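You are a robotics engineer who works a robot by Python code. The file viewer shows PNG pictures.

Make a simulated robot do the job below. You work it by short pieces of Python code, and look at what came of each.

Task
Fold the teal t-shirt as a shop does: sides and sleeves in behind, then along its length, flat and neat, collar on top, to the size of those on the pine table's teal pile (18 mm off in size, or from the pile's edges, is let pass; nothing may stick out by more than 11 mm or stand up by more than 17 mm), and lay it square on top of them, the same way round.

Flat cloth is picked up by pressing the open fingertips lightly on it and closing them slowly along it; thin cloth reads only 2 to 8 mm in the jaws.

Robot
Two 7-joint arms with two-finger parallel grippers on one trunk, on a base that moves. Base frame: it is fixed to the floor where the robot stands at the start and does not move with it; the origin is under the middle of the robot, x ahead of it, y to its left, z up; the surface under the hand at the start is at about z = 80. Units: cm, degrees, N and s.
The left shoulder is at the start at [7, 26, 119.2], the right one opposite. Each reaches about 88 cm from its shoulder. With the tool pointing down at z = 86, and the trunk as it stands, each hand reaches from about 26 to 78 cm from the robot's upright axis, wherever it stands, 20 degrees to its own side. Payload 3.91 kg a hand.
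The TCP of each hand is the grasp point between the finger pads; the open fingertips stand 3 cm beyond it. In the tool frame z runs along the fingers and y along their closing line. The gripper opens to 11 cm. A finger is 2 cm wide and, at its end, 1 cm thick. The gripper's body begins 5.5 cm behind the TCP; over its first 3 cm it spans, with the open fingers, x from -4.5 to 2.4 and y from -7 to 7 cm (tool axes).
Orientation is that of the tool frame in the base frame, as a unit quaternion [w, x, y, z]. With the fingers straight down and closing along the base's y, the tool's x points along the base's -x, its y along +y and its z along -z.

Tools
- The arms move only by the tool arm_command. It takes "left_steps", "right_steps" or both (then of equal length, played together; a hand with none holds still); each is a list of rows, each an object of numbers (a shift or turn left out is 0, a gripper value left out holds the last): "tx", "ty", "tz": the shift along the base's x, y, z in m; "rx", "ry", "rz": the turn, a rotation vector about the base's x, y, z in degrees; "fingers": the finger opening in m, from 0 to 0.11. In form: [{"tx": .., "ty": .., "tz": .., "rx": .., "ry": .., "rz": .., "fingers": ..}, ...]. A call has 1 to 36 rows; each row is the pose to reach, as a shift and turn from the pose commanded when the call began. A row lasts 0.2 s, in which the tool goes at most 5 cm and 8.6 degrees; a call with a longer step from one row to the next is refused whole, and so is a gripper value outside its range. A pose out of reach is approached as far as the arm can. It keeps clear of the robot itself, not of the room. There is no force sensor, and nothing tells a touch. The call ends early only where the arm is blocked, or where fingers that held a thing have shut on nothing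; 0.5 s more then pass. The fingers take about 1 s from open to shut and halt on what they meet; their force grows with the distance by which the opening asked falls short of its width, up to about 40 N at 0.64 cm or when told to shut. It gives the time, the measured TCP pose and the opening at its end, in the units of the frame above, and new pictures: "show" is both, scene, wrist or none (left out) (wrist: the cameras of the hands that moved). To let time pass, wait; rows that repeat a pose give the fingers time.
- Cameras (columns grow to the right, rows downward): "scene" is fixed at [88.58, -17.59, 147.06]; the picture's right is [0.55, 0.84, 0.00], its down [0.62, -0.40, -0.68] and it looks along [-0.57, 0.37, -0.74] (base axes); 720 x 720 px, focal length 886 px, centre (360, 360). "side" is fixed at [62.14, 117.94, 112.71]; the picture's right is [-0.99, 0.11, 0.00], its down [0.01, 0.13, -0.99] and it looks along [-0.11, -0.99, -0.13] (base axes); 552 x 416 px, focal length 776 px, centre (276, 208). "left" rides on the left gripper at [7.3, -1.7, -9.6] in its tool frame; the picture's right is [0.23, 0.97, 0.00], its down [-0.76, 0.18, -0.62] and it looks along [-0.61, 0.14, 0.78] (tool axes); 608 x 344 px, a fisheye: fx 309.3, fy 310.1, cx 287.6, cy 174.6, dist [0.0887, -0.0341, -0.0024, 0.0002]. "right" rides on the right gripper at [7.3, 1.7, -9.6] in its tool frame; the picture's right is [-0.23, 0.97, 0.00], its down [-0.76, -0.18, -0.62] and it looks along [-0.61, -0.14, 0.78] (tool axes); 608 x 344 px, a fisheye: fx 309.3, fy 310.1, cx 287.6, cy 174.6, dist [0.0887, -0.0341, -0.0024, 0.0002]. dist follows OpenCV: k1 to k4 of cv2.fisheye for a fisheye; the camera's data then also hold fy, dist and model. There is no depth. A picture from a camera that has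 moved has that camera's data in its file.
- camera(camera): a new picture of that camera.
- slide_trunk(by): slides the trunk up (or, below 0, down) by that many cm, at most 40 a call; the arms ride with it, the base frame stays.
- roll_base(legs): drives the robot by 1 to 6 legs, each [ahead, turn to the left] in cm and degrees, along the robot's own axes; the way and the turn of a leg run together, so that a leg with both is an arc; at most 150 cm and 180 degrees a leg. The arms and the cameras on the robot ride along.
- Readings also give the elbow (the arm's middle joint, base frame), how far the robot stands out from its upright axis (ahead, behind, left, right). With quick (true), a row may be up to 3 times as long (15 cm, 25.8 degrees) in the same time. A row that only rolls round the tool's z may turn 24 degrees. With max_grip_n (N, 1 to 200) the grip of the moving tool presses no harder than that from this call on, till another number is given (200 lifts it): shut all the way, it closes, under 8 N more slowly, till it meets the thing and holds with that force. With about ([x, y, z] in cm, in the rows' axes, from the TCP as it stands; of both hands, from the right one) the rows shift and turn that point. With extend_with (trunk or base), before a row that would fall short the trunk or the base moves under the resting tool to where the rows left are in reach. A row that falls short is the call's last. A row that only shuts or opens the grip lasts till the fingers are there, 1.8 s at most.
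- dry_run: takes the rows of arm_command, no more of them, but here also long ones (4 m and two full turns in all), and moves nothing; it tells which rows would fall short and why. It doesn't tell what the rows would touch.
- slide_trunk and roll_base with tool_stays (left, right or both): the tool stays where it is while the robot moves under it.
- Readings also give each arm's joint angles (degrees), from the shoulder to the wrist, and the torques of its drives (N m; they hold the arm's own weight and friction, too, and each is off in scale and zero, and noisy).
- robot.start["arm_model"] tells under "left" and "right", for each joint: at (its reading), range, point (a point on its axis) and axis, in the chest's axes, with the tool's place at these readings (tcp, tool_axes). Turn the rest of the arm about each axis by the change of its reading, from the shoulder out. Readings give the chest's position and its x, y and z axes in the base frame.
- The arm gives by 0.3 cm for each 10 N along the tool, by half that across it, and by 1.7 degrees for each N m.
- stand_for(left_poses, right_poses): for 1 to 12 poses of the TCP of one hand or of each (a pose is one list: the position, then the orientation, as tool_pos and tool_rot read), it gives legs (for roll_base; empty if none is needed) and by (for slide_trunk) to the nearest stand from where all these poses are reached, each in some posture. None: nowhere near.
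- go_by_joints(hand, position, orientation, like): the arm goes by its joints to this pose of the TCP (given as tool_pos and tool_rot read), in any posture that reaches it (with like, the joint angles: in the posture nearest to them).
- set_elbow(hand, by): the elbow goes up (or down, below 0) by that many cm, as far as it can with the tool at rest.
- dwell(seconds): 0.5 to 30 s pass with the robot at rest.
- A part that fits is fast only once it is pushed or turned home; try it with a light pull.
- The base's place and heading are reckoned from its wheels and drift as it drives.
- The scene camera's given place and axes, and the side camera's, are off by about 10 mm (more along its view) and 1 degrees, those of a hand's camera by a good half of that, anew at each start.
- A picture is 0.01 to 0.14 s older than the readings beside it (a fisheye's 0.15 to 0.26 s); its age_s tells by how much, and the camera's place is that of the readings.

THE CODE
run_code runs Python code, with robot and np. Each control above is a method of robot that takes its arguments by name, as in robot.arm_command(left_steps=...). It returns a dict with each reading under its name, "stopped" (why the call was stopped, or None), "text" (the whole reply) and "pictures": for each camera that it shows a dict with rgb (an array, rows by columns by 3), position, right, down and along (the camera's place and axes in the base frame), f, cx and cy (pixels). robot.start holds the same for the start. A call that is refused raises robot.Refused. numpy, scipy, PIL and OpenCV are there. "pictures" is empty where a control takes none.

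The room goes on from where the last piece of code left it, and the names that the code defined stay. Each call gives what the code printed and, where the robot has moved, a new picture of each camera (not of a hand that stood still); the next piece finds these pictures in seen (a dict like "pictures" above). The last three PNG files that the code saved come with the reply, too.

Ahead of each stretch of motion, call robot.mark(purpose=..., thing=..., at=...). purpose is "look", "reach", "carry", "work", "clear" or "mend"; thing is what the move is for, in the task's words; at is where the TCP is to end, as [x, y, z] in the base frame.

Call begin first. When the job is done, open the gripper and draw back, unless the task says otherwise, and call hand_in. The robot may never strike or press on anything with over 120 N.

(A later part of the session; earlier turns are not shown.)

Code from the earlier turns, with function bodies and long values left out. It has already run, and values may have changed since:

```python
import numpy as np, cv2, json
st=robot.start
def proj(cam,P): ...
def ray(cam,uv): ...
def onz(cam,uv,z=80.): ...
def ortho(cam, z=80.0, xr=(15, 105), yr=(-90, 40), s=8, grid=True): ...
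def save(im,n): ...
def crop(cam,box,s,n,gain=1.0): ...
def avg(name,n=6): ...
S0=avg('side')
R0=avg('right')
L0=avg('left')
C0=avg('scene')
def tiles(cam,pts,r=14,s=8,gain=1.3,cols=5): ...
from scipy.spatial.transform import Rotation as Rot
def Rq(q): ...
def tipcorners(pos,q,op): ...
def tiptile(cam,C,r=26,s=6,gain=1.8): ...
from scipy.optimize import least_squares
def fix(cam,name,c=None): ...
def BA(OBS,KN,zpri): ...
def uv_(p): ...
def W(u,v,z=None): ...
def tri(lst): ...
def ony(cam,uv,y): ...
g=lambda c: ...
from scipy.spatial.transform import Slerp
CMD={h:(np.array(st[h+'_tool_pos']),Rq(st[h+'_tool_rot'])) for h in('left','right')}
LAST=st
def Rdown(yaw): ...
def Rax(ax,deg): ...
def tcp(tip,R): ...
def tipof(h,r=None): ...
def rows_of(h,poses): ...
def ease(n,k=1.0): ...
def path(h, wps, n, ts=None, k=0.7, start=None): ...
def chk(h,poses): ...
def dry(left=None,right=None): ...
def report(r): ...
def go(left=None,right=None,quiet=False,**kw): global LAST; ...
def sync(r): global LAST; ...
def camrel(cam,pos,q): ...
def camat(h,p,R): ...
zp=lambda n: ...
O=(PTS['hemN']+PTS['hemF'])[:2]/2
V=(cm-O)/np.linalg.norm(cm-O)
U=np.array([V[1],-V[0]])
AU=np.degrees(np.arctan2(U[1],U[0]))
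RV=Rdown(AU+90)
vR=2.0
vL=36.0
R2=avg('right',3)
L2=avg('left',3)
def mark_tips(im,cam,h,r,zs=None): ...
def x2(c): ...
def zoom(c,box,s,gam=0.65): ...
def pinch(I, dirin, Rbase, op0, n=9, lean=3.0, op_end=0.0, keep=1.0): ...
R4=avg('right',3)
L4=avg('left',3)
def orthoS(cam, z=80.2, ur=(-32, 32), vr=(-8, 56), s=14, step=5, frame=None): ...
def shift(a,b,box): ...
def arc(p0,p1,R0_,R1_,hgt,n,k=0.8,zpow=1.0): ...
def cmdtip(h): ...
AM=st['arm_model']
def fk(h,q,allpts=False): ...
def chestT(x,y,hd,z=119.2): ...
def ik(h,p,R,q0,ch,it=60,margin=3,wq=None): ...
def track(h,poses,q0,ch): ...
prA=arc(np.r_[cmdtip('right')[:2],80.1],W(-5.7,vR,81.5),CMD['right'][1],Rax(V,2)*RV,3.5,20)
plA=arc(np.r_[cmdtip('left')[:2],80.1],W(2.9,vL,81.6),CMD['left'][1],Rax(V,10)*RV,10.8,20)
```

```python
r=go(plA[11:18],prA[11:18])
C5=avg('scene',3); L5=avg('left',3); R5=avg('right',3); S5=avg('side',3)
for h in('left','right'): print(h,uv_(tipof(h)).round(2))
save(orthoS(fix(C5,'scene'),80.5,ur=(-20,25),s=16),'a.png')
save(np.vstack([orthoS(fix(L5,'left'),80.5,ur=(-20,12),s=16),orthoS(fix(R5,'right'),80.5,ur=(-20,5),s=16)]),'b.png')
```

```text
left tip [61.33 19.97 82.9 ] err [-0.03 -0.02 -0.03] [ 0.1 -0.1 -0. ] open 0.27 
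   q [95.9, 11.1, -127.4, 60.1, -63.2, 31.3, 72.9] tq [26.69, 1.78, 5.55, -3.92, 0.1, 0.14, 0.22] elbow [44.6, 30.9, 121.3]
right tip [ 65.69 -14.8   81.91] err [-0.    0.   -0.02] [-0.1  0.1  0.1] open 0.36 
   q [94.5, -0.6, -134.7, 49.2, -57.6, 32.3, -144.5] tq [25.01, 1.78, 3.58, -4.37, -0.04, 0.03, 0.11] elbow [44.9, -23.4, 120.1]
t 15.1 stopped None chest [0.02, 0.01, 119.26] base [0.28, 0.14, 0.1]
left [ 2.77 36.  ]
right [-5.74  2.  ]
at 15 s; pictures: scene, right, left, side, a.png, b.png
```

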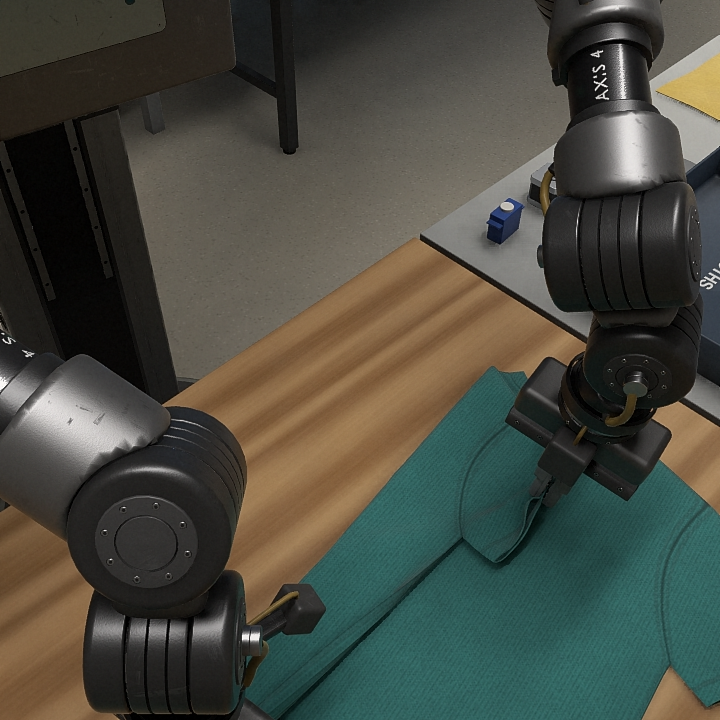

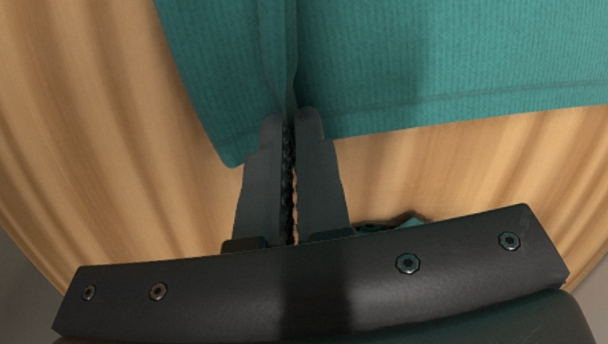

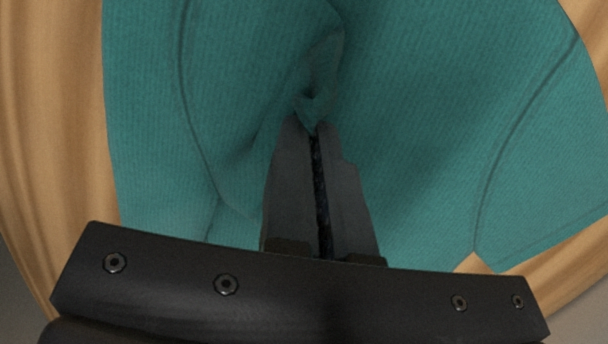

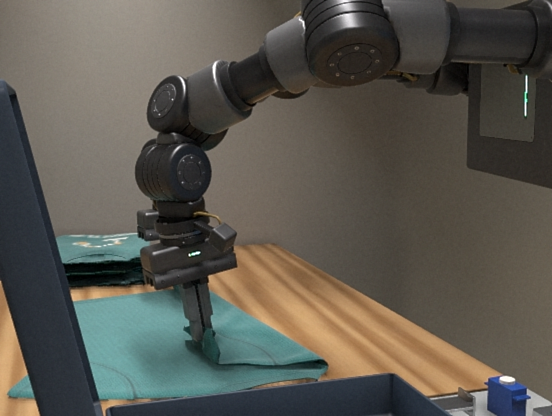

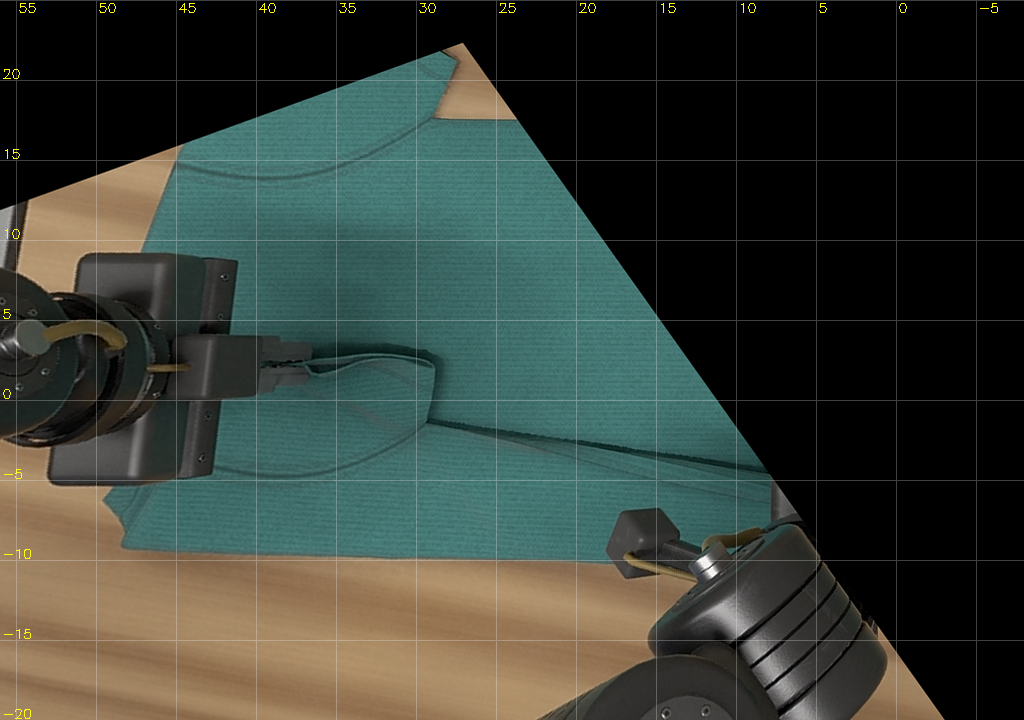

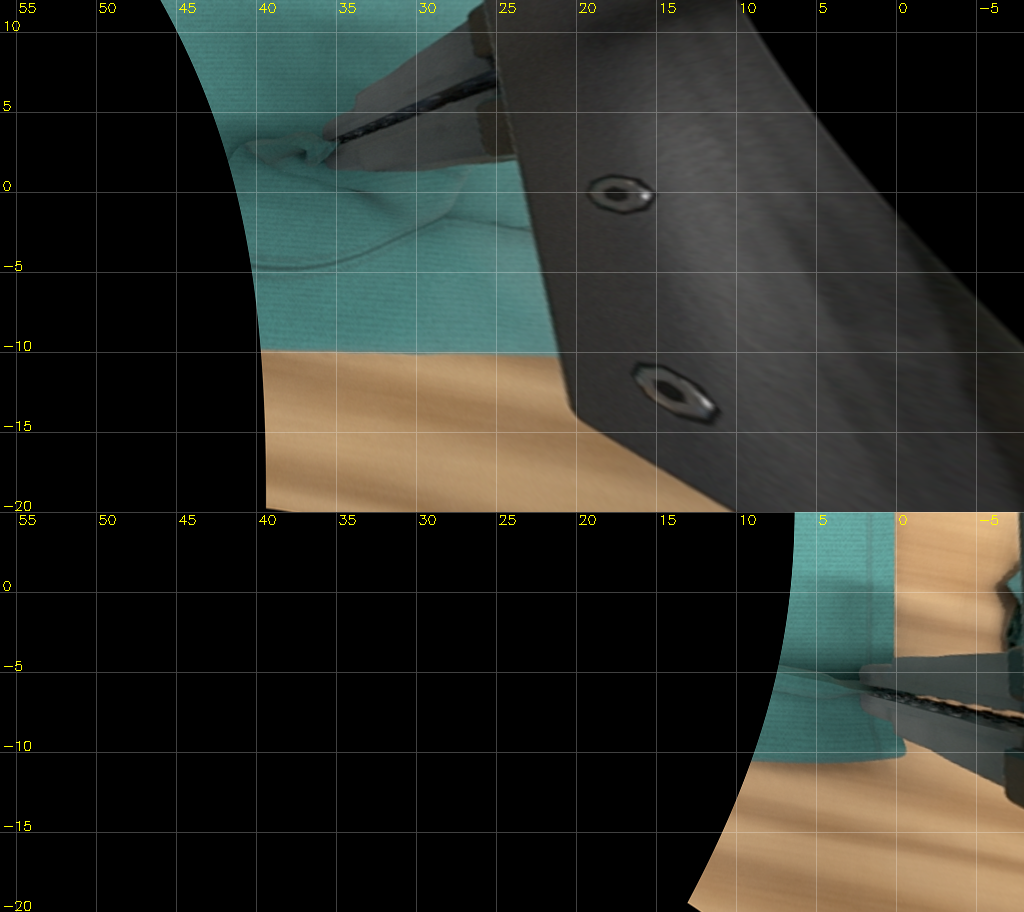

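```python
RL=Rax(V,8)*RV; RR=Rax(V,1)*RV
pl=path('left',[(W(1.9,vL,81.6),RL,None)],4,k=0.5); pr=path('right',[(W(-5.6,vR,81.4),RR,None)],4,k=0.5)
r=go(pl,pr,quiet=True)
robot.mark(purpose='clear',thing='teal t-shirt, near flap',at=[float(x) for x in W(-3.5,vR,92)])
pl=path('left',[(W(2.5,vL,81.7),RL,2.0),(W(4.2,vL,83.0),Rax(V,3)*RV,3.6),(W(5.5,vL,90),RV,4.4)],11,ts=[0.3,0.6,1],k=0.3)
pr=path('right',[(W(-5.0,vR,81.5),RR,2.0),(W(-3.6,vR,82.8),Rax(V,-3)*RV,3.6),(W(-2.5,vR,90),Rax(V,-4)*RV,4.4)],11,ts=[0.3,0.6,1],k=0.3)
d=dry(pl,pr)
if 'every row' in d['text']:
    r=go(pl,pr)
    C6=avg('scene',3); L6=avg('left',3); R6=avg('right',3); S6=avg('side',3)
    save(orthoS(fix(C6,'scene'),80.5,ur=(-20,25),s=16),'a.png')
    save(np.vstack([orthoS(fix(L6,'left'),80.5,ur=(-15,15),s=16),orthoS(fix(R6,'right'),80.5,ur=(-15,15),s=16)]),'b.png')
```

```text
left max step [1.8 1.8]
right max step [1.8 1.4]
every row is in reach
left tip [63.8  20.96 90.06] err [-0.07 -0.    0.06] [ 0.1 -0.1 -0. ] open 4.41 
   q [103.7, 14.1, -123.5, 67.9, -66.6, 23.2, 75.9] tq [25.33, 0.73, 5.83, -4.3, 0.14, 0.13, 0.2] elbow [43.7, 32.79, 126.4]
right tip [ 68.73 -13.65  90.03] err [ 0.03 -0.03  0.03] [ 0.1  0.2 -0. ] open 4.4 
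   q [102.3, 0.4, -132.3, 51.3, -58.4, 33.1, -143.9] tq [24.2, 1.31, 4.31, -4.09, 0.03, -0.07, 0.13] elbow [44.4, -24.0, 125.3]
t 19.1 stopped None chest [0.01, 0.0, 119.25] base [0.28, 0.14, 0.1]
at 19 s; pictures: scene, right, left, side, a.png, b.png
```

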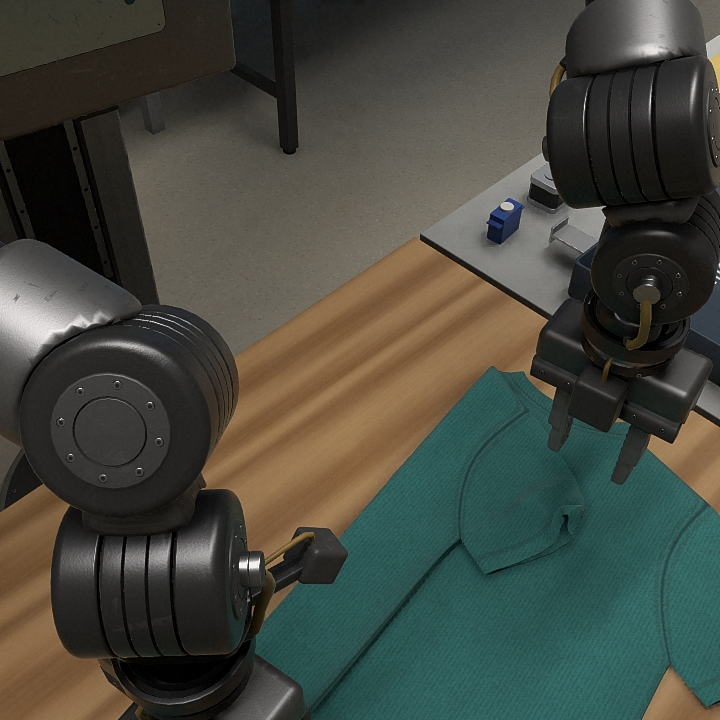

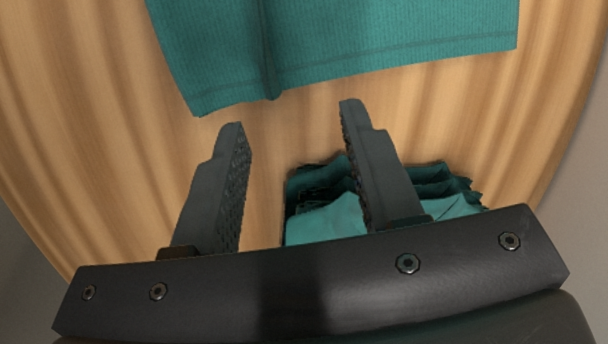

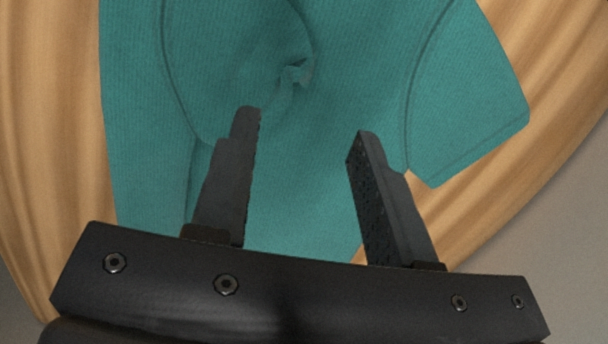

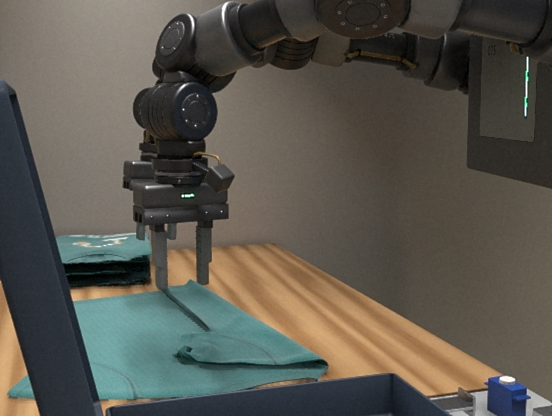

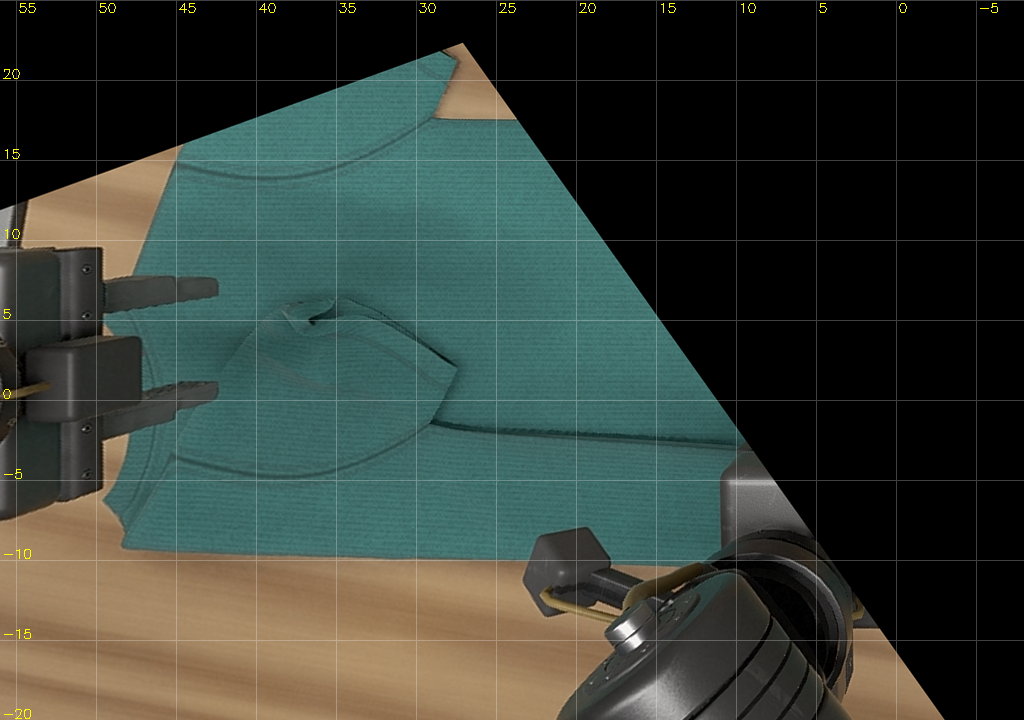

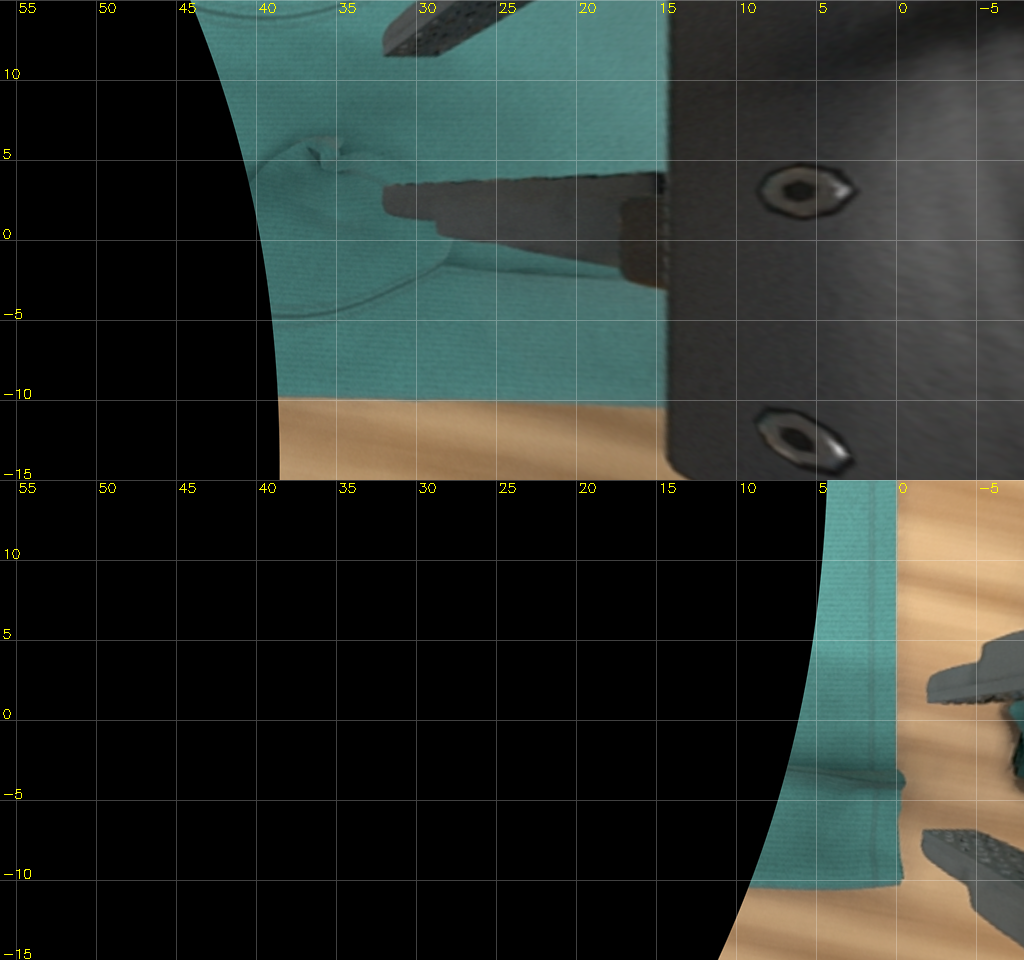

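```python
save(np.vstack([np.hstack([zoom(S6,(160,315,240,370),8),zoom(S6,(145,265,225,320),8)]),np.hstack([zoom(C6,(525,485,605,540),8),zoom(L6,(255,45,335,100),8)])]),'a.png')
save(np.vstack([zoom(R6,(170,30,330,130),7),zoom(S6,(180,330,340,400),7)]),'b.png')
print(tri([(fix(S6,'side'),(183,347)),(fix(C6,'scene'),(566,512)),(fix(L6,'left'),(290,68))]))
```

```text
(array([63.47126334, 20.84220705, 81.77983482]), [array([3.3, 0.4]), array([0.6, 0.5]), array([4.1, 3.6])])
at 19 s; pictures: a.png, b.png
```

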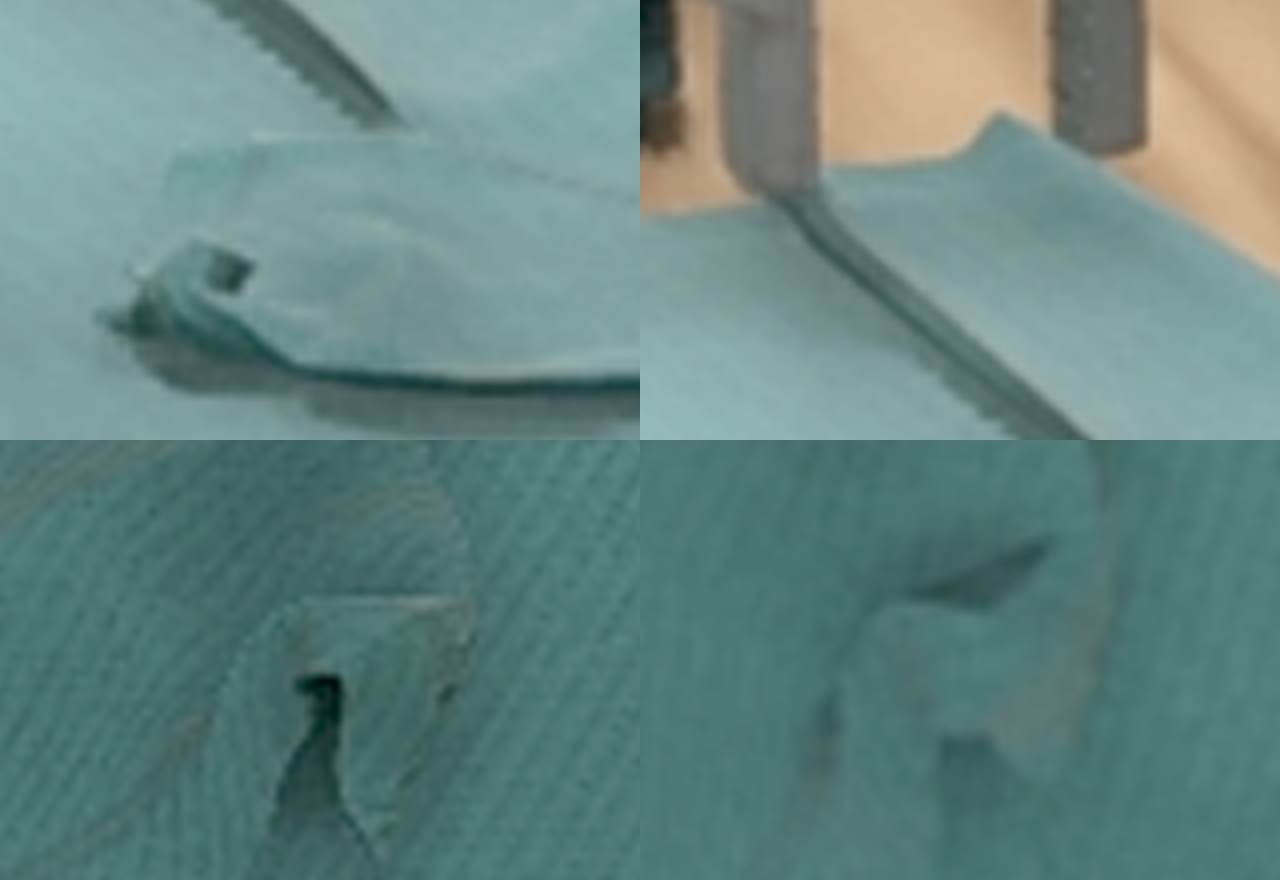

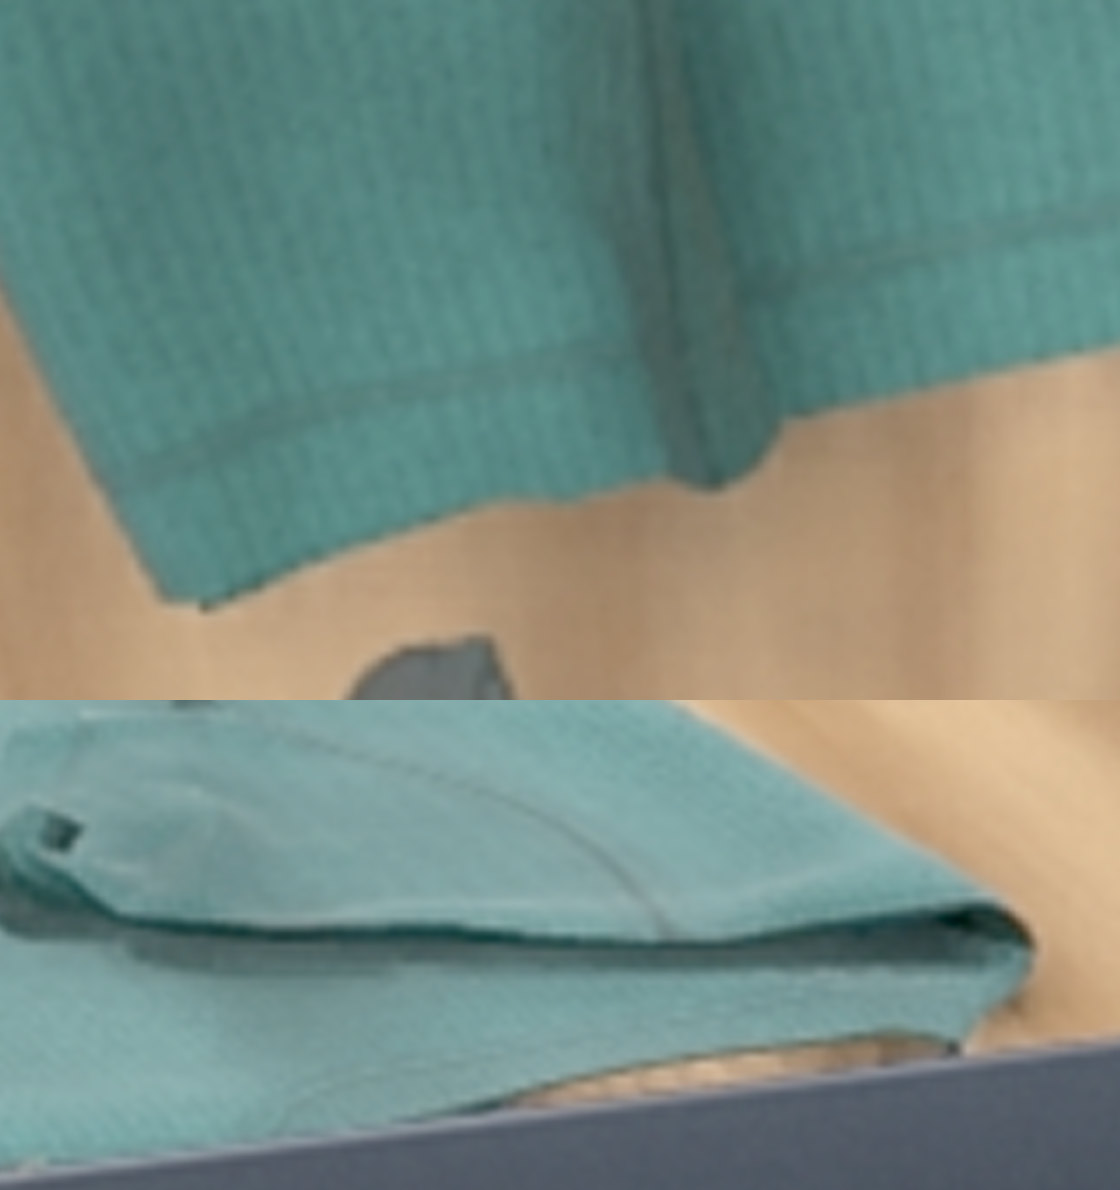

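```python
def sample(cam,P):
    uv=proj(cam,P).astype(np.float32); g=cv2.cvtColor(cam['rgb'],cv2.COLOR_RGB2GRAY).astype(np.float32)
    return cv2.remap(g,uv[...,0],uv[...,1],cv2.INTER_LINEAR,borderValue=np.nan)
def patch(u0,u1,v0,v1,z,s=12):
    A,B=np.meshgrid(np.arange(u0,u1,1/s),np.arange(v0,v1,1/s),indexing='ij')
    return np.concatenate([O+A[...,None]*U+B[...,None]*V,np.full(A.shape+(1,),z)],-1)
def hp(a,s1=1.5,s2=14): 
    a=np.log(np.nan_to_num(a,nan=np.nanmean(a))+5); return cv2.GaussianBlur(a,(0,0),s1)-cv2.GaussianBlur(a,(0,0),s2)
def zscan(c1,c2,box,zs=np.arange(78.5,81.5,0.05),**k):
    sc=[]
    for z in zs:
        P=patch(*box,z); a=hp(sample(c1,P),**k); b=hp(sample(c2,P),**k); sc.append(np.corrcoef(a.ravel(),b.ravel())[0,1])
    i=int(np.nanargmax(sc)); return round(zs[i],2),round(sc[i],2)
F=lambda c,h: fix(c,h)
print('R2-R5',zscan(F(R2,'right'),F(R5,'right'),(-30,-21,-2,4)),zscan(F(R2,'right'),F(R6,'right'),(-30,-21,0,6)))
print('R2-R6 between',zscan(F(R2,'right'),F(R6,'right'),(-3,5,-2.0,-0.3)))
print('R2-R5 inner',zscan(F(R4,'right'),F(R5,'right'),(-3,6,-4,-0.6)))
print('R4-R6',zscan(F(R4,'right'),F(R6,'right'),(-28,-19,-1,6)))
print('R4-R0',zscan(F(R4,'right'),F(R0,'right'),(-28,-19,-1,6)))
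print('L4-L5',zscan(F(L4,'left'),F(L5,'left'),(-32,-27,32,41)),zscan(F(L4,'left'),F(C0,'scene'),(-32,-28.6,32,43)))
print('cloth top R2-R5',zscan(F(R2,'right'),F(R5,'right'),(-3,3,1,6),s1=0.8,s2=4))
```

```text
R2-R5 (np.float64(79.9), np.float64(0.71)) (np.float64(80.45), np.float64(0.85))
R2-R6 between (np.float64(79.7), np.float64(0.85))
R2-R5 inner (np.float64(79.75), np.float64(0.9))
R4-R6 (np.float64(80.9), np.float64(0.92))
R4-R0 (np.float64(79.75), np.float64(0.92))
code26:9: RuntimeWarning: Mean of empty slice
  a=np.log(np.nan_to_num(a,nan=np.nanmean(a))+5); return cv2.GaussianBlur(a,(0,0),s1)-cv2.GaussianBlur(a,(0,0),s2)
Traceback (most recent call last):
  File "code26", line 21, in <module>
    print('L4-L5',zscan(F(L4,'left'),F(L5,'left'),(-32,-27,32,41)),zscan(F(L4,'left'),F(C0,'scene'),(-32,-28.6,32,43)))
                  ~~~~~^^^^^^^^^^^^^^^^^^^^^^^^^^^^^^^^^^^^^^^^^^^
  File "code26", line 14, in zscan
    i=int(np.nanargmax(sc)); return round(zs[i],2),round(sc[i],2)
          ~~~~~~~~~~~~^^^^
ValueError: All-NaN slice encountered
at 19 s; pictures: none, as the robot has not moved
```

```python
ZT=79.75
Sf,Cf=fix(S0,'side'),fix(C0,'scene')
s=least_squares(lambda p:np.r_[proj(Cf,p)-(235,68),proj(Sf,[p[0],-p[1],p[2]])-(467,168)],[13,15,100]); print('chest corner',s.x.round(1),s.fun.round(1))
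print('chest top',ony(Sf,(470,15),-s.x[1]).round(1))
L2f=fix(L2,'left')
for z in(15,20,25,30): print('base rim',z,[onz(L2f,p,z).round(0)[:2].tolist() for p in[(57,5),(90,38),(140,52),(190,35),(214,4)]])
print('skirting',[onz(L2f,p,0).round(0).tolist() for p in[(0,102),(90,138),(175,165)]])
L0f=fix(L0,'left')
print('case near corner',tri([(Cf,(576,261)),(Sf,(393,374))]))
print('case hinge corner',tri([(L0f,(358,187)),(Sf,(107,408))]))
print('lid top', [ony(Sf,(4,81),y).round(1) for y in(44,47,50)])
print('gray table corner',tri([(Cf,(420,233)),(Sf,(505,388))]))
def q4(R): q=R.as_quat(); return [float(q[3]),float(q[0]),float(q[1]),float(q[2])]
def P7(tip,R): return [float(x) for x in tcp(tip,R)]+q4(R)
print(robot.stand_for(left_poses=[P7(W(25,36,80),RV),P7(W(-4,36,82),RV)],right_poses=[P7(W(16.3,2,80),RV),P7(W(4,2,82),RV)])['text'])
```

```text
chest corner [ 12.9  17.5 101. ] [-0.1 -0.1 -0.2  0.2]
chest top [ 13.1 -17.5 128. ]
base rim 15 [[-20.0, -24.0], [-7.0, -28.0], [9.0, -25.0], [19.0, -14.0], [21.0, -4.0]]
base rim 20 [[-17.0, -21.0], [-4.0, -26.0], [10.0, -22.0], [20.0, -12.0], [22.0, -2.0]]
base rim 25 [[-14.0, -19.0], [-2.0, -23.0], [12.0, -20.0], [21.0, -10.0], [22.0, -1.0]]
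base rim 30 [[-11.0, -17.0], [0.0, -20.0], [13.0, -17.0], [21.0, -8.0], [23.0, 0.0]]
skirting [[-50.0, -84.0, 0.0], [-3.0, -77.0, 0.0], [33.0, -69.0, 0.0]]
case near corner (array([41.65055681, 41.4889878 , 84.75756557]), [array([0.1, 0.3]), array([ 0.2, -0.2])])
case hinge corner (array([70.64992769, 47.18548363, 84.71625193]), [array([-0. ,  0.1]), array([0.1, 0.1])])
lid top [array([ 79.2,  44. , 115.2]), array([ 78.5,  47. , 115.1]), array([ 77.9,  50. , 115. ])]
gray table corner (array([25.32698923, 33.46226595, 79.99241374]), [array([2.5, 6.5]), array([ 5. , -4.8])])
legs: [[0.0, 14.0], [30.92, 0.0], [0.0, -14.0]]
by: 0.0
at 19 s; pictures: scene, side
```

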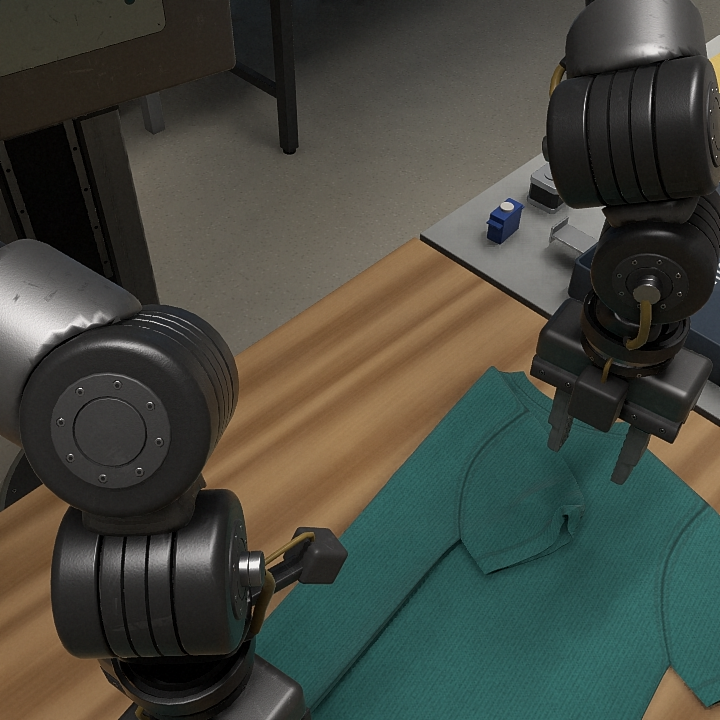

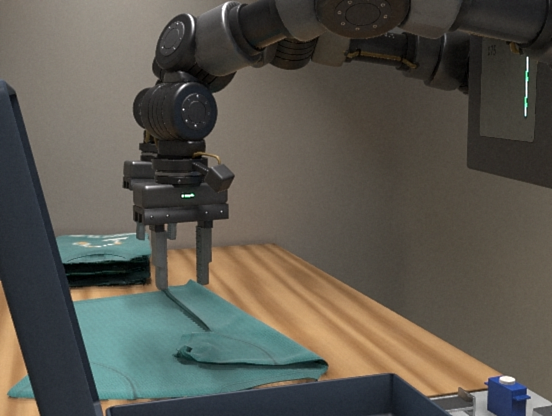

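```python
def spheres(h,q,ch):
    c,C=ch; P,T,pts,axs=fk(h,q,True); S=[]
    def cap(a,b,r,n,tag): 
        for t in np.linspace(0,1,n): S.append(np.r_[a*(1-t)+b*t,r,tag])
    cap(pts[1]*0.7+pts[3]*0.3,pts[3],5.5,6,0); cap(pts[3],pts[4],4.8,7,1); cap(pts[4],pts[5],5.3,3,2); cap(pts[5],P-T[:,2]*12,4.5,3,2)
    for y in(-3.2,0,3.2): S.append(np.r_[P+T@[0,y,-8],2.7,3])
    S.append(np.r_[P+T@[-2.8,0,-7.5],1.9,3]); S.append(np.r_[P+T@[7.6,1.7 if h=='right' else -1.7,-10.3],2.3,3])
    S=np.array(S); loc=S[:,:3].copy(); S[:,:3]=c+loc@C.T; return S,loc
WN=np.array([-np.sin(np.radians(11.5)),np.cos(np.radians(11.5)),0]); WP=np.array([43.5,-65.5,0])
def boxd(P,lo,hi): return np.linalg.norm(np.maximum(np.maximum(lo-P,P-hi),0),axis=-1)
LID=np.array([np.array([70.6,47.2,84.7])*(1-t)+np.array([78.3,48.7,115])*t+WN*w+np.array([0.98,0.2,0])*d for t in np.linspace(0,1,9) for w in(0,5,10,20) for d in(0,3.5)])
CASE=np.array([np.array([41.6,41.5,84.7])*(1-t)+np.array([70.6,47.2,84.7])*t for t in np.linspace(0,1,16)])
def clear(qL,qR,ch):
    A,la=spheres('left',qL,ch); B,lb=spheres('right',qR,ch); AB=np.vstack([A,B]); l=np.vstack([la,lb])
    d=np.linalg.norm(A[:,None,:3]-B[None,:,:3],axis=-1)-A[:,None,3]-B[None,:,3]
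    return dict(arms=d.min(),wall=((AB[:,:3]-WP)@WN-AB[:,3]).min(),chest=(boxd(l,np.array([-10,-17.5,-18]),np.array([13,17.5,9]))-AB[:,3]).min(),
        case=(np.linalg.norm(AB[:,None,:3]-np.vstack([LID,CASE])[None],axis=-1)-AB[:,None,3]).min())
def solve(h,tip,R,ch,q0=None):
    best=None
    for q7 in(0,100,-100):
        q=np.array(q0 if q0 is not None else [110,20,-122,90,-58,20,0],float); q[6]=q7
        q,e=ik(h,tcp(tip,R),R,q,ch,it=40,margin=5)
        if best is None or e<best[1]-0.01: best=(q,e)
        if e<0.05: break
    return best
uc=-0.7
RU=Rdown(AU)
PA=np.radians(3.0); PU=np.array([np.cos(PA),np.sin(PA)]); PV=np.array([-PU[1],PU[0]]); PO=np.array([79.6,-21.0])  # pile: collar-tip midpoint
def PW(u,v,z): return np.r_[PO+u*PU+v*PV,z]
RP=Rdown(3-180)
tasks={
 'far':[((W(25,36,80),RV),(W(16.3,2,80),RV)),((W(-4,36,82),Rax(V,-35)*RV),(W(4,2,82),Rax(V,-35)*RV))],
 'hem':[((W(uc-7.5,1.5,80.5),RU),(W(uc+7.5,1.5,80.5),RU)),((W(uc-7.5,24,98),RU),(W(uc+7.5,24,98),RU)),((W(uc-7.5,45,82),RU),(W(uc+7.5,45,82),RU))],
 'scoop':[((W(uc-7.5,44,81),Rax(U,-30)*RU),(W(uc+7.5,44,81),Rax(U,-30)*RU))],
 'lay':[((PW(7.5,-21,110),Rax(PU,-15)*RP),(PW(-7.5,-21,110),Rax(PU,-15)*RP)),((PW(7.5,-6,88),Rax(PU,-35)*RP),(PW(-7.5,-6,88),Rax(PU,-35)*RP))]}
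print((Rax(U,-30)*RU).apply([0,0,1])@np.r_[V,0])
def evalt(t,x,y,hd,z=119.2):
    ch=chestT(x,y,hd,z); o=[]
    for L_,R_ in tasks[t]:
        qL,eL=solve('left',*L_,ch); qR,eR=solve('right',*R_,ch); c=clear(qL,qR,ch); o.append((max(eL,eR),c,qL,qR))
    return o
def line(t,x,y,hd,z=119.2):
    o=evalt(t,x,y,hd,z); e=max(a[0] for a in o)
    return f"{hd:4d}:"+('   --   ' if e>0.1 else ' a%.0f w%.0f c%.0f k%.0f e%.0f'%(*[min(a[1][k] for a in o) for k in('arms','wall','chest','case')],min(min(a[2][3],a[3][3]) for a in o)))
import time; t0=time.time()
for x,y in[(22,-3),(26,-8),(29,-14)]:
    print('base',x,y)
    for t,hs in(('far',(-10,0,10,20)),('hem',(0,10,20,30)),('scoop',(20,30,40,50)),('lay',(-40,-30,-20,-10))):
        print('  ',t,' | '.join(line(t,x,y,h) for h in hs))
print(time.time()-t0)
```

```text
-0.4999999999999999
base 22 -3
   far  -10:   --    |    0:   --    |   10:   --    |   20:   --   
   hem    0:   --    |   10:   --    |   20:   --    |   30:   --   
   scoop   20:   --    |   30:   --    |   40:   --    |   50: a1 w54 c1 k7 e60
   lay  -40:   --    |  -30:   --    |  -20:   --    |  -10:   --   
base 26 -8
   far  -10:   --    |    0:   --    |   10:   --    |   20:   --   
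   hem    0:   --    |   10:   --    |   20:   --    |   30:   --   
   scoop   20:   --    |   30:   --    |   40:   --    |   50:   --   
   lay  -40:   --    |  -30:   --    |  -20:   --    |  -10:   --   
base 29 -14
   far  -10:   --    |    0:   --    |   10:   --    |   20:   --   
   hem    0:   --    |   10:   --    |   20:   --    |   30:   --   
   scoop   20:   --    |   30:   --    |   40:   --    |   50:   --   
   lay  -40:   --    |  -30:   --    |  -20:   --    |  -10:   --   
2.922426462173462
at 19 s; pictures: none, as the robot has not moved
```

```python
ch=chestT(22,-3,10)
for t in tasks:
    for L_,R_ in tasks[t]:
        a=solve('left',*L_,ch); b=solve('right',*R_,ch); print(t,a[0].round(0),round(a[1],2),b[0].round(0),round(b[1],2))
```

```text
far [  90.   11. -118.   56.  -66.   16.   59.] 0.01 [  99.    3. -142.   68.  -43.   26. -119.] 0.0
far [ 100.  -18. -142.  139.  -73.  -40.  167.] 3.34 [ 103.   18. -142.  126.  -38.  -50.  -98.] 0.0
hem [ 74. -18. -91.  78. -79. -15.  14.] 5.01 [ 101.   15. -131.   95.  -51.    8.  -23.] 0.0
hem [ 119.    0. -103.  127.  -62.   16.   49.] 0.0 [ 117.   -9. -114.   87.  -62.   28.   -4.] 0.01
hem [ 106.   20. -142.  139.  -45.  -17.   25.] 2.2 [ 71. -18. -80.  68. -79. -23. -23.] 8.48
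scoop [  95.   57. -142.  139.  -20.  -21.  -25.] 1.02 [ 77. -18. -93.  76. -79. -23. -12.] 16.69
lay [101. -18. -93.  58. -34.  12. 167.] 22.5 [ 149.   47. -142.  116.  -79.   22.  149.] 3.87
lay [  84.  -18. -108.   48.  -32.   20.  163.] 9.18 [ 111.    9. -142.  115.  -73.    7. -167.] 1.42
at 19 s; pictures: none, as the robot has not moved
```

```python
def rodr(a,th):
    K=np.array([[0,-a[2],a[1]],[a[2],0,-a[0]],[-a[1],a[0],0]]); return np.eye(3)+np.sin(th)[:,None,None]*K+(1-np.cos(th))[:,None,None]*(K@K)
def fkb(h,Q):
    m=AM[h]; N=len(Q); R=np.tile(np.eye(3),(N,1,1)); t=np.zeros((N,3)); pts=[]; axs=[]
    for i in range(7):
        a=np.array(m['axis'][i]); a=a/np.linalg.norm(a); p=np.array(m['point'][i])
        pts.append(R@p+t); axs.append(R@a); Ri=rodr(a,np.radians(Q[:,i]-m['at'][i]))
        t=np.einsum('nij,nj->ni',R,p-Ri@p)+t; R=R@Ri
    return R@np.array(m['tcp'])+t,R@np.array(m['tool_axes']).T,np.stack(pts,1),np.stack(axs,1)
def ikb(h,Pt,Zt,Q0,margin=4,it=50):
    # position and tool z only (yaw is joint 7's business), chest frame
    rg=np.array(AM[h]['range']); lo=rg[:,0]+margin; hi=rg[:,1]-margin; Q=Q0.copy()
    for k in range(it):
        P,T,pts,axs=fkb(h,Q); z=T[:,:,2]; e=np.c_[Pt-P,20*(Zt-z)]
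        J=np.concatenate([np.cross(axs,P[:,None]-pts),20*np.cross(axs,z[:,None])],2).transpose(0,2,1); w=np.ones_like(Q); w[:,6]=0
        for _ in range(3):
            Jw=J*w[:,None]; dq=np.degrees(np.einsum('nji,nj->ni',Jw,np.linalg.solve(Jw@Jw.transpose(0,2,1)+2*np.eye(6),e[...,None])[...,0]))
            w=np.where(((Q<=lo+1e-6)&(dq<0))|((Q>=hi-1e-6)&(dq>0)),0,w)
        Q=np.clip(Q+dq*np.minimum(1,10/np.maximum(abs(dq).max(1),1e-9))[:,None],lo,hi)
    P,T,pts,axs=fkb(h,Q); return Q,np.linalg.norm(np.c_[Pt-P,20*(Zt-T[:,:,2])],axis=1)
import matplotlib; matplotlib.use('Agg'); import matplotlib.pyplot as plt
xs=np.arange(10,92,3.); ys=np.arange(-50,90,3.); X,Y=np.meshgrid(xs,ys,indexing='ij')
fig,ax=plt.subplots(3,3,figsize=(15,10))
for i,dz in enumerate((-15,-36,-50)):
    for j,(nm,zv) in enumerate((('upright',[0,0,-1]),('fingers to robot right 30',[0,-.5,-.866]),('fingers to left 30',[0,.5,-.866]))):
        Pt=np.c_[X.ravel(),Y.ravel(),np.full(X.size,dz)]
        Q,e=ikb('left',Pt,np.tile(zv,(X.size,1)),np.tile([110.,20,-122,90,-58,20,0],(X.size,1)))
        a=ax[i,j]; a.imshow((e<0.1).reshape(X.shape),origin='lower',extent=(ys[0],ys[-1],xs[0],xs[-1])); a.invert_xaxis(); a.set_title(f'left arm, TCP {dz} under chest, {nm}'); a.grid(alpha=.4)
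plt.tight_layout(); plt.savefig('a.png',dpi=85); plt.close()
```

```text
Traceback (most recent call last):
  File "code30", line 22, in <module>
    import matplotlib; matplotlib.use('Agg'); import matplotlib.pyplot as plt
    ^^^^^^^^^^^^^^^^^
ModuleNotFoundError: No module named 'matplotlib'
at 19 s; pictures: none, as the robot has not moved
```

```python
xs=np.arange(90,8,-3.); ys=np.arange(90,-50,-3.); X,Y=np.meshgrid(xs,ys,indexing='ij')
rows=[]
for dz in(-15,-36,-50):
    r_=[]
    for nm,zv in(('upright',[0,0,-1]),('fingers right 30',[0,-.5,-.866]),('fingers left 30',[0,.5,-.866])):
        Pt=np.c_[X.ravel(),Y.ravel(),np.full(X.size,dz)]
        Q,e=ikb('left',Pt,np.tile(zv,(X.size,1)),np.tile([110.,20,-122,90,-58,20,0],(X.size,1)))
        im=np.where((e<0.1).reshape(X.shape)[...,None],np.uint8([60,160,60]),np.uint8([40,40,40])); im=cv2.resize(im,None,fx=9,fy=9,interpolation=cv2.INTER_NEAREST)
        for x in range(20,91,20): cv2.line(im,(0,(90-x)*3+4),(999,(90-x)*3+4),(120,120,120),1); cv2.putText(im,str(x),(0,(90-x)*3+4),0,.4,(255,255,0),1)
        for y in range(-40,91,20): cv2.line(im,((90-y)*3+4,0),((90-y)*3+4,999),(120,120,120),1); cv2.putText(im,str(y),((90-y)*3+6,248),0,.4,(255,255,0),1)
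        cv2.putText(im,f'{dz} {nm}',(30,14),0,.5,(255,255,255),1); r_.append(im)
    rows.append(np.hstack(r_))
save(np.vstack(rows),'a.png')
```

```text
at 19 s; pictures: a.png
```

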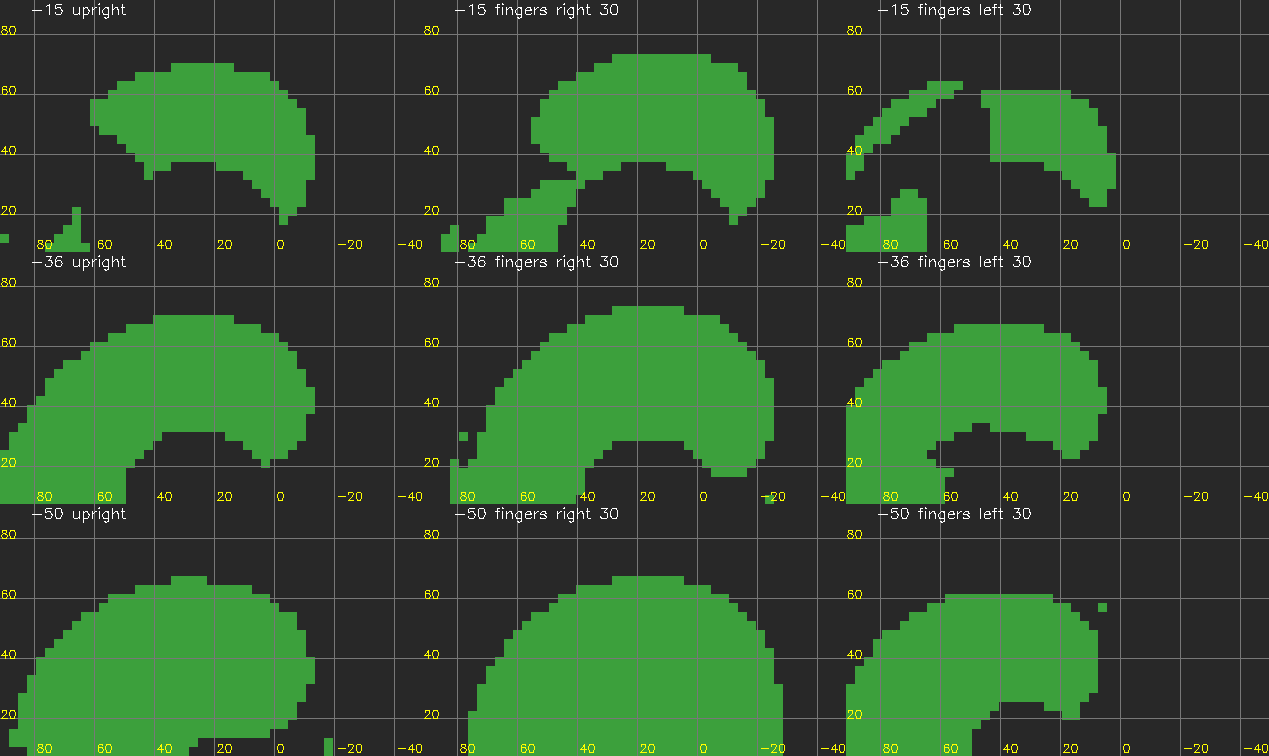

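```python
def sphb(h,Q):
    P,T,pts,axs=fkb(h,Q); S=[]; Rr=[]
    def cap(a,b,r,n):
        for t in np.linspace(0,1,n): S.append(a*(1-t)+b*t); Rr.append(r)
    cap(pts[:,1]*0.6+pts[:,3]*0.4,pts[:,3],5.5,4); cap(pts[:,3],pts[:,4],4.6,7); cap(pts[:,4],pts[:,5],5.2,3); cap(pts[:,5],P-T[:,:,2]*12,4.3,3)
    return np.stack(S,1),np.array(Rr)
def family(h,tip,R,ch,n=24):
    c,C=ch; pt=C.T@(tcp(tip,R)-c); z=C.T@R.apply([0,0,1.])
    rng=np.random.default_rng(0); Q0=np.array([110.,20,-122,90,-58,20,0])+rng.uniform(-1,1,(n,7))*[25,45,22,10,22,20,0]
    Q,e=ikb(h,np.tile(pt,(n,1)),np.tile(z,(n,1)),Q0,it=30); return Q[e<0.1]
def pairclear(L_,R_,ch):
    QL=family('left',*L_,ch); QR=family('right',*R_,ch)
    if not len(QL) or not len(QR): return None
    A,ra=sphb('left',QL); B,rb=sphb('right',QR)
    d=(np.linalg.norm(A[:,None,:,None]-B[None,:,None,:],axis=-1)-ra[:,None]-rb[None,:]).min((2,3))
    wall=(((ch[0]+B@ch[1].T)-WP)@WN-rb).min(1)
    return d.max(),np.median(d),wall.max()
def scan(name,L_,R_,x,y,hs,z=119.2):
    o=[]
    for hd in hs:
        c=pairclear(L_,R_,chestT(x,y,hd,z))
        if c: o.append(f'{hd}:{c[0]:.0f}/{c[1]:.0f}'+(f'(w{c[2]:.0f})' if c[2]<12 else ''))
    print('  ',name,' '.join(o))
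t0=time.time()
for x,y,z in[(24,-6,122),(28,-13,122),(28,-13,132)]:
    print('base',x,y,z)
    scan('farA',(W(25,36,80),RV),(W(16.3,2,80),RV),x,y,range(0,41,10),z)
    scan('farB',(W(-4,36,82),Rax(V,-15)*RV),(W(4,2,82),Rax(V,-15)*RV),x,y,range(0,41,10),z)
    for v,zz in((1.5,80.5),(10,92),(24,98),(36,92),(45,82)):
        scan(f'X v={v}',(W(uc-7.5,v,zz),RU),(W(uc+7.5,v,zz),RU),x,y,range(-20,75,5),z)
    scan('scoop',(W(uc-7.5,44,81),Rax(U,-30)*RU),(W(uc+7.5,44,81),Rax(U,-30)*RU),x,y,range(30,85,5),z)
    scan('lay0',(PW(7.5,-21,110),Rax(PU,-10)*RP),(PW(-7.5,-21,110),Rax(PU,-10)*RP),x,y,range(-50,10,5),z)
    scan('lay1',(PW(7.5,-6,88),Rax(PU,-30)*RP),(PW(-7.5,-6,88),Rax(PU,-30)*RP),x,y,range(-40,20,5),z)
print(time.time()-t0)
```

```text
base 24 -6 122
   farA 0:23/22 10:23/22 20:22/22
   farB 10:21/21 20:22/22 30:23/23 40:24/24
   X v=1.5 -10:-1/-2 -5:1/0 0:2/1
   X v=10 -5:1/-0 0:2/1 5:4/2 10:4/3
   X v=24 5:2/1 10:3/1 15:3/2 20:4/3 25:4/3 30:4/4 35:4/4
   X v=36 20:3/2 25:3/2 30:3/3 35:4/3 40:4/4 45:5/4 50:5/5 55:5/5
   X v=45 35:2/1 40:3/2 45:4/2 50:4/3 55:5/4 60:5/5 65:5/5
   scoop 55:1/1 60:2/2 65:3/2 70:4/3 75:4/4 80:4/4
   lay0 
   lay1 -15:4/3 -10:3/2 -5:0/-1
base 28 -13 122
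   farA 10:24/23 20:23/22
   farB 20:21/21 30:22/22 40:22/22
   X v=1.5 -10:-0/-1 -5:1/-1 0:2/1 5:3/2 10:3/3
   X v=10 0:2/-1 5:3/0 10:3/2 15:4/3 20:4/4 25:4/4
   X v=24 20:3/2 25:3/3 30:4/3 35:4/4 40:4/4 45:4/4 50:4/4
   X v=36 30:3/3 35:3/2 40:3/3 45:4/3 50:5/4 55:5/4 60:5/5 65:5/5
   X v=45 45:2/1 50:3/2 55:4/3 60:5/4 65:5/4 70:5/5
   scoop 70:2/1 75:3/2 80:4/3
   lay0 -35:3/2 -30:2/1 -25:-0/-1
   lay1 -5:5/4 0:4/3 5:2/1
base 28 -13 132
   farA 10:23/23 20:22/22
   farB 0:20/20 10:22/22 20:23/23 30:24/23 40:25/24
   X v=1.5 -5:-1/-1 0:1/1 5:3/2 10:3/3
   X v=10 0:0/-1 5:2/-0 10:3/1 15:3/2 20:4/3 25:4/4
   X v=24 15:1/0 20:2/1 25:3/2 30:4/3 35:4/4 40:5/4 45:5/5 50:5/4
   X v=36 35:2/1 40:3/2 45:4/3 50:4/3 55:5/4 60:5/5 65:5/5
   X v=45 50:3/1 55:4/2 60:5/3 65:5/4 70:5/5
   scoop 75:3/2 80:4/3
   lay0 -40:4/3(w11) -35:4/3 -30:4/2 -25:3/1(w11) -20:0/0(w9)
   lay1 -5:3/3 0:2/1
11.25233793258667
at 19 s; pictures: none, as the robot has not moved
```

```python
def onx(cam,uv,x):
    d=ray(cam,uv); t=(x-cam['position'][0])/d[0]; return cam['position']+t*d
print('column edges',[onx(Cf,p,-8.5).round(1) for p in[(122,115),(178,400),(60,470),(20,330)]])
def heading(r=None): 
    a=(r or LAST)['chest axes'][0]; return np.degrees(np.arctan2(a[1],a[0]))
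def emul(seq):
    c0=np.array(LAST['chest position']); R0_=Rot.from_euler('z',heading(),degrees=True); L_=[];R_=[]
    for (x,y,hd,z),l,r_ in seq:
        T=R0_*Rot.from_euler('z',-hd,degrees=True)
        for o,(tip,R) in((L_,l),(R_,r_)):
            o.append((c0+T.apply(tcp(tip,R)-[x,y,z]),T*R,None))
    return robot.dry_run(left_steps=rows_of('left',L_),right_steps=rows_of('right',R_))['text']
def leanV(R,a,ax): return Rax(ax,a)*R   # about v: + puts the wrist toward +u
bx,by,bz=26,-10,122
def Xp(v,z,tilt=0,ln=(-8,6),du=7.5): return (W(uc-du,v,z),Rax(U,-tilt)*Rax(V,ln[0])*RU),(W(uc+du,v,z),Rax(U,-tilt)*Rax(V,ln[1])*RU)
seqF=[((bx,by,18,bz),(W(5.5,36,90),RV),(W(-2.5,2,90),RV)),((bx,by,18,bz),(W(25,36,80),RV),(W(16.3,2,80),RV)),((bx,by,18,bz),(W(10,36,92),RV),(W(10,2,85),RV)),((bx,by,18,bz),(W(-4,36,82),Rax(V,-12)*RV),(W(4,2,82),Rax(V,-25)*RV))]
print('F',emul(seqF))
seqH=[((bx,by,18,bz),(W(-5,30,90),Rdown(90)),(W(4,2,90),Rdown(80))),((bx,by,8,bz),(W(-8,15,90),Rdown(40)),(W(6,2,90),Rdown(40))),((bx,by,4,bz),)+Xp(1.5,80.5),((bx,by,4,bz),)+Xp(-2,82),((bx,by,4,bz),)+Xp(8,93),((bx,by,25,bz),)+Xp(8,93),((bx,by,25,bz),)+Xp(26,97),((bx,by,48,bz),)+Xp(26,97),((bx,by,48,bz),)+Xp(41,82),((bx,by,58,bz),)+Xp(41,84),((bx,by,58,bz),)+Xp(40,81,30)]
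print('H',emul(seqH))
```

```text
column edges [array([-8.5, 11.4, 86.3]), array([-8.5, 10.6, 31.7]), array([ -8.5, -11.2,  28.1]), array([-8.5, -9. , 59.5])]
F every row is in reach
H left hand would fall short: row 6 (row 6: joint 2, 5 at its end (1 is at the shoulder); short by 3.2 cm and 5.0 degrees; another posture of the arm reaches the last pose; with extend_with the robot looks for a place from which the rows are in reach)
at 19 s; pictures: scene, side
```

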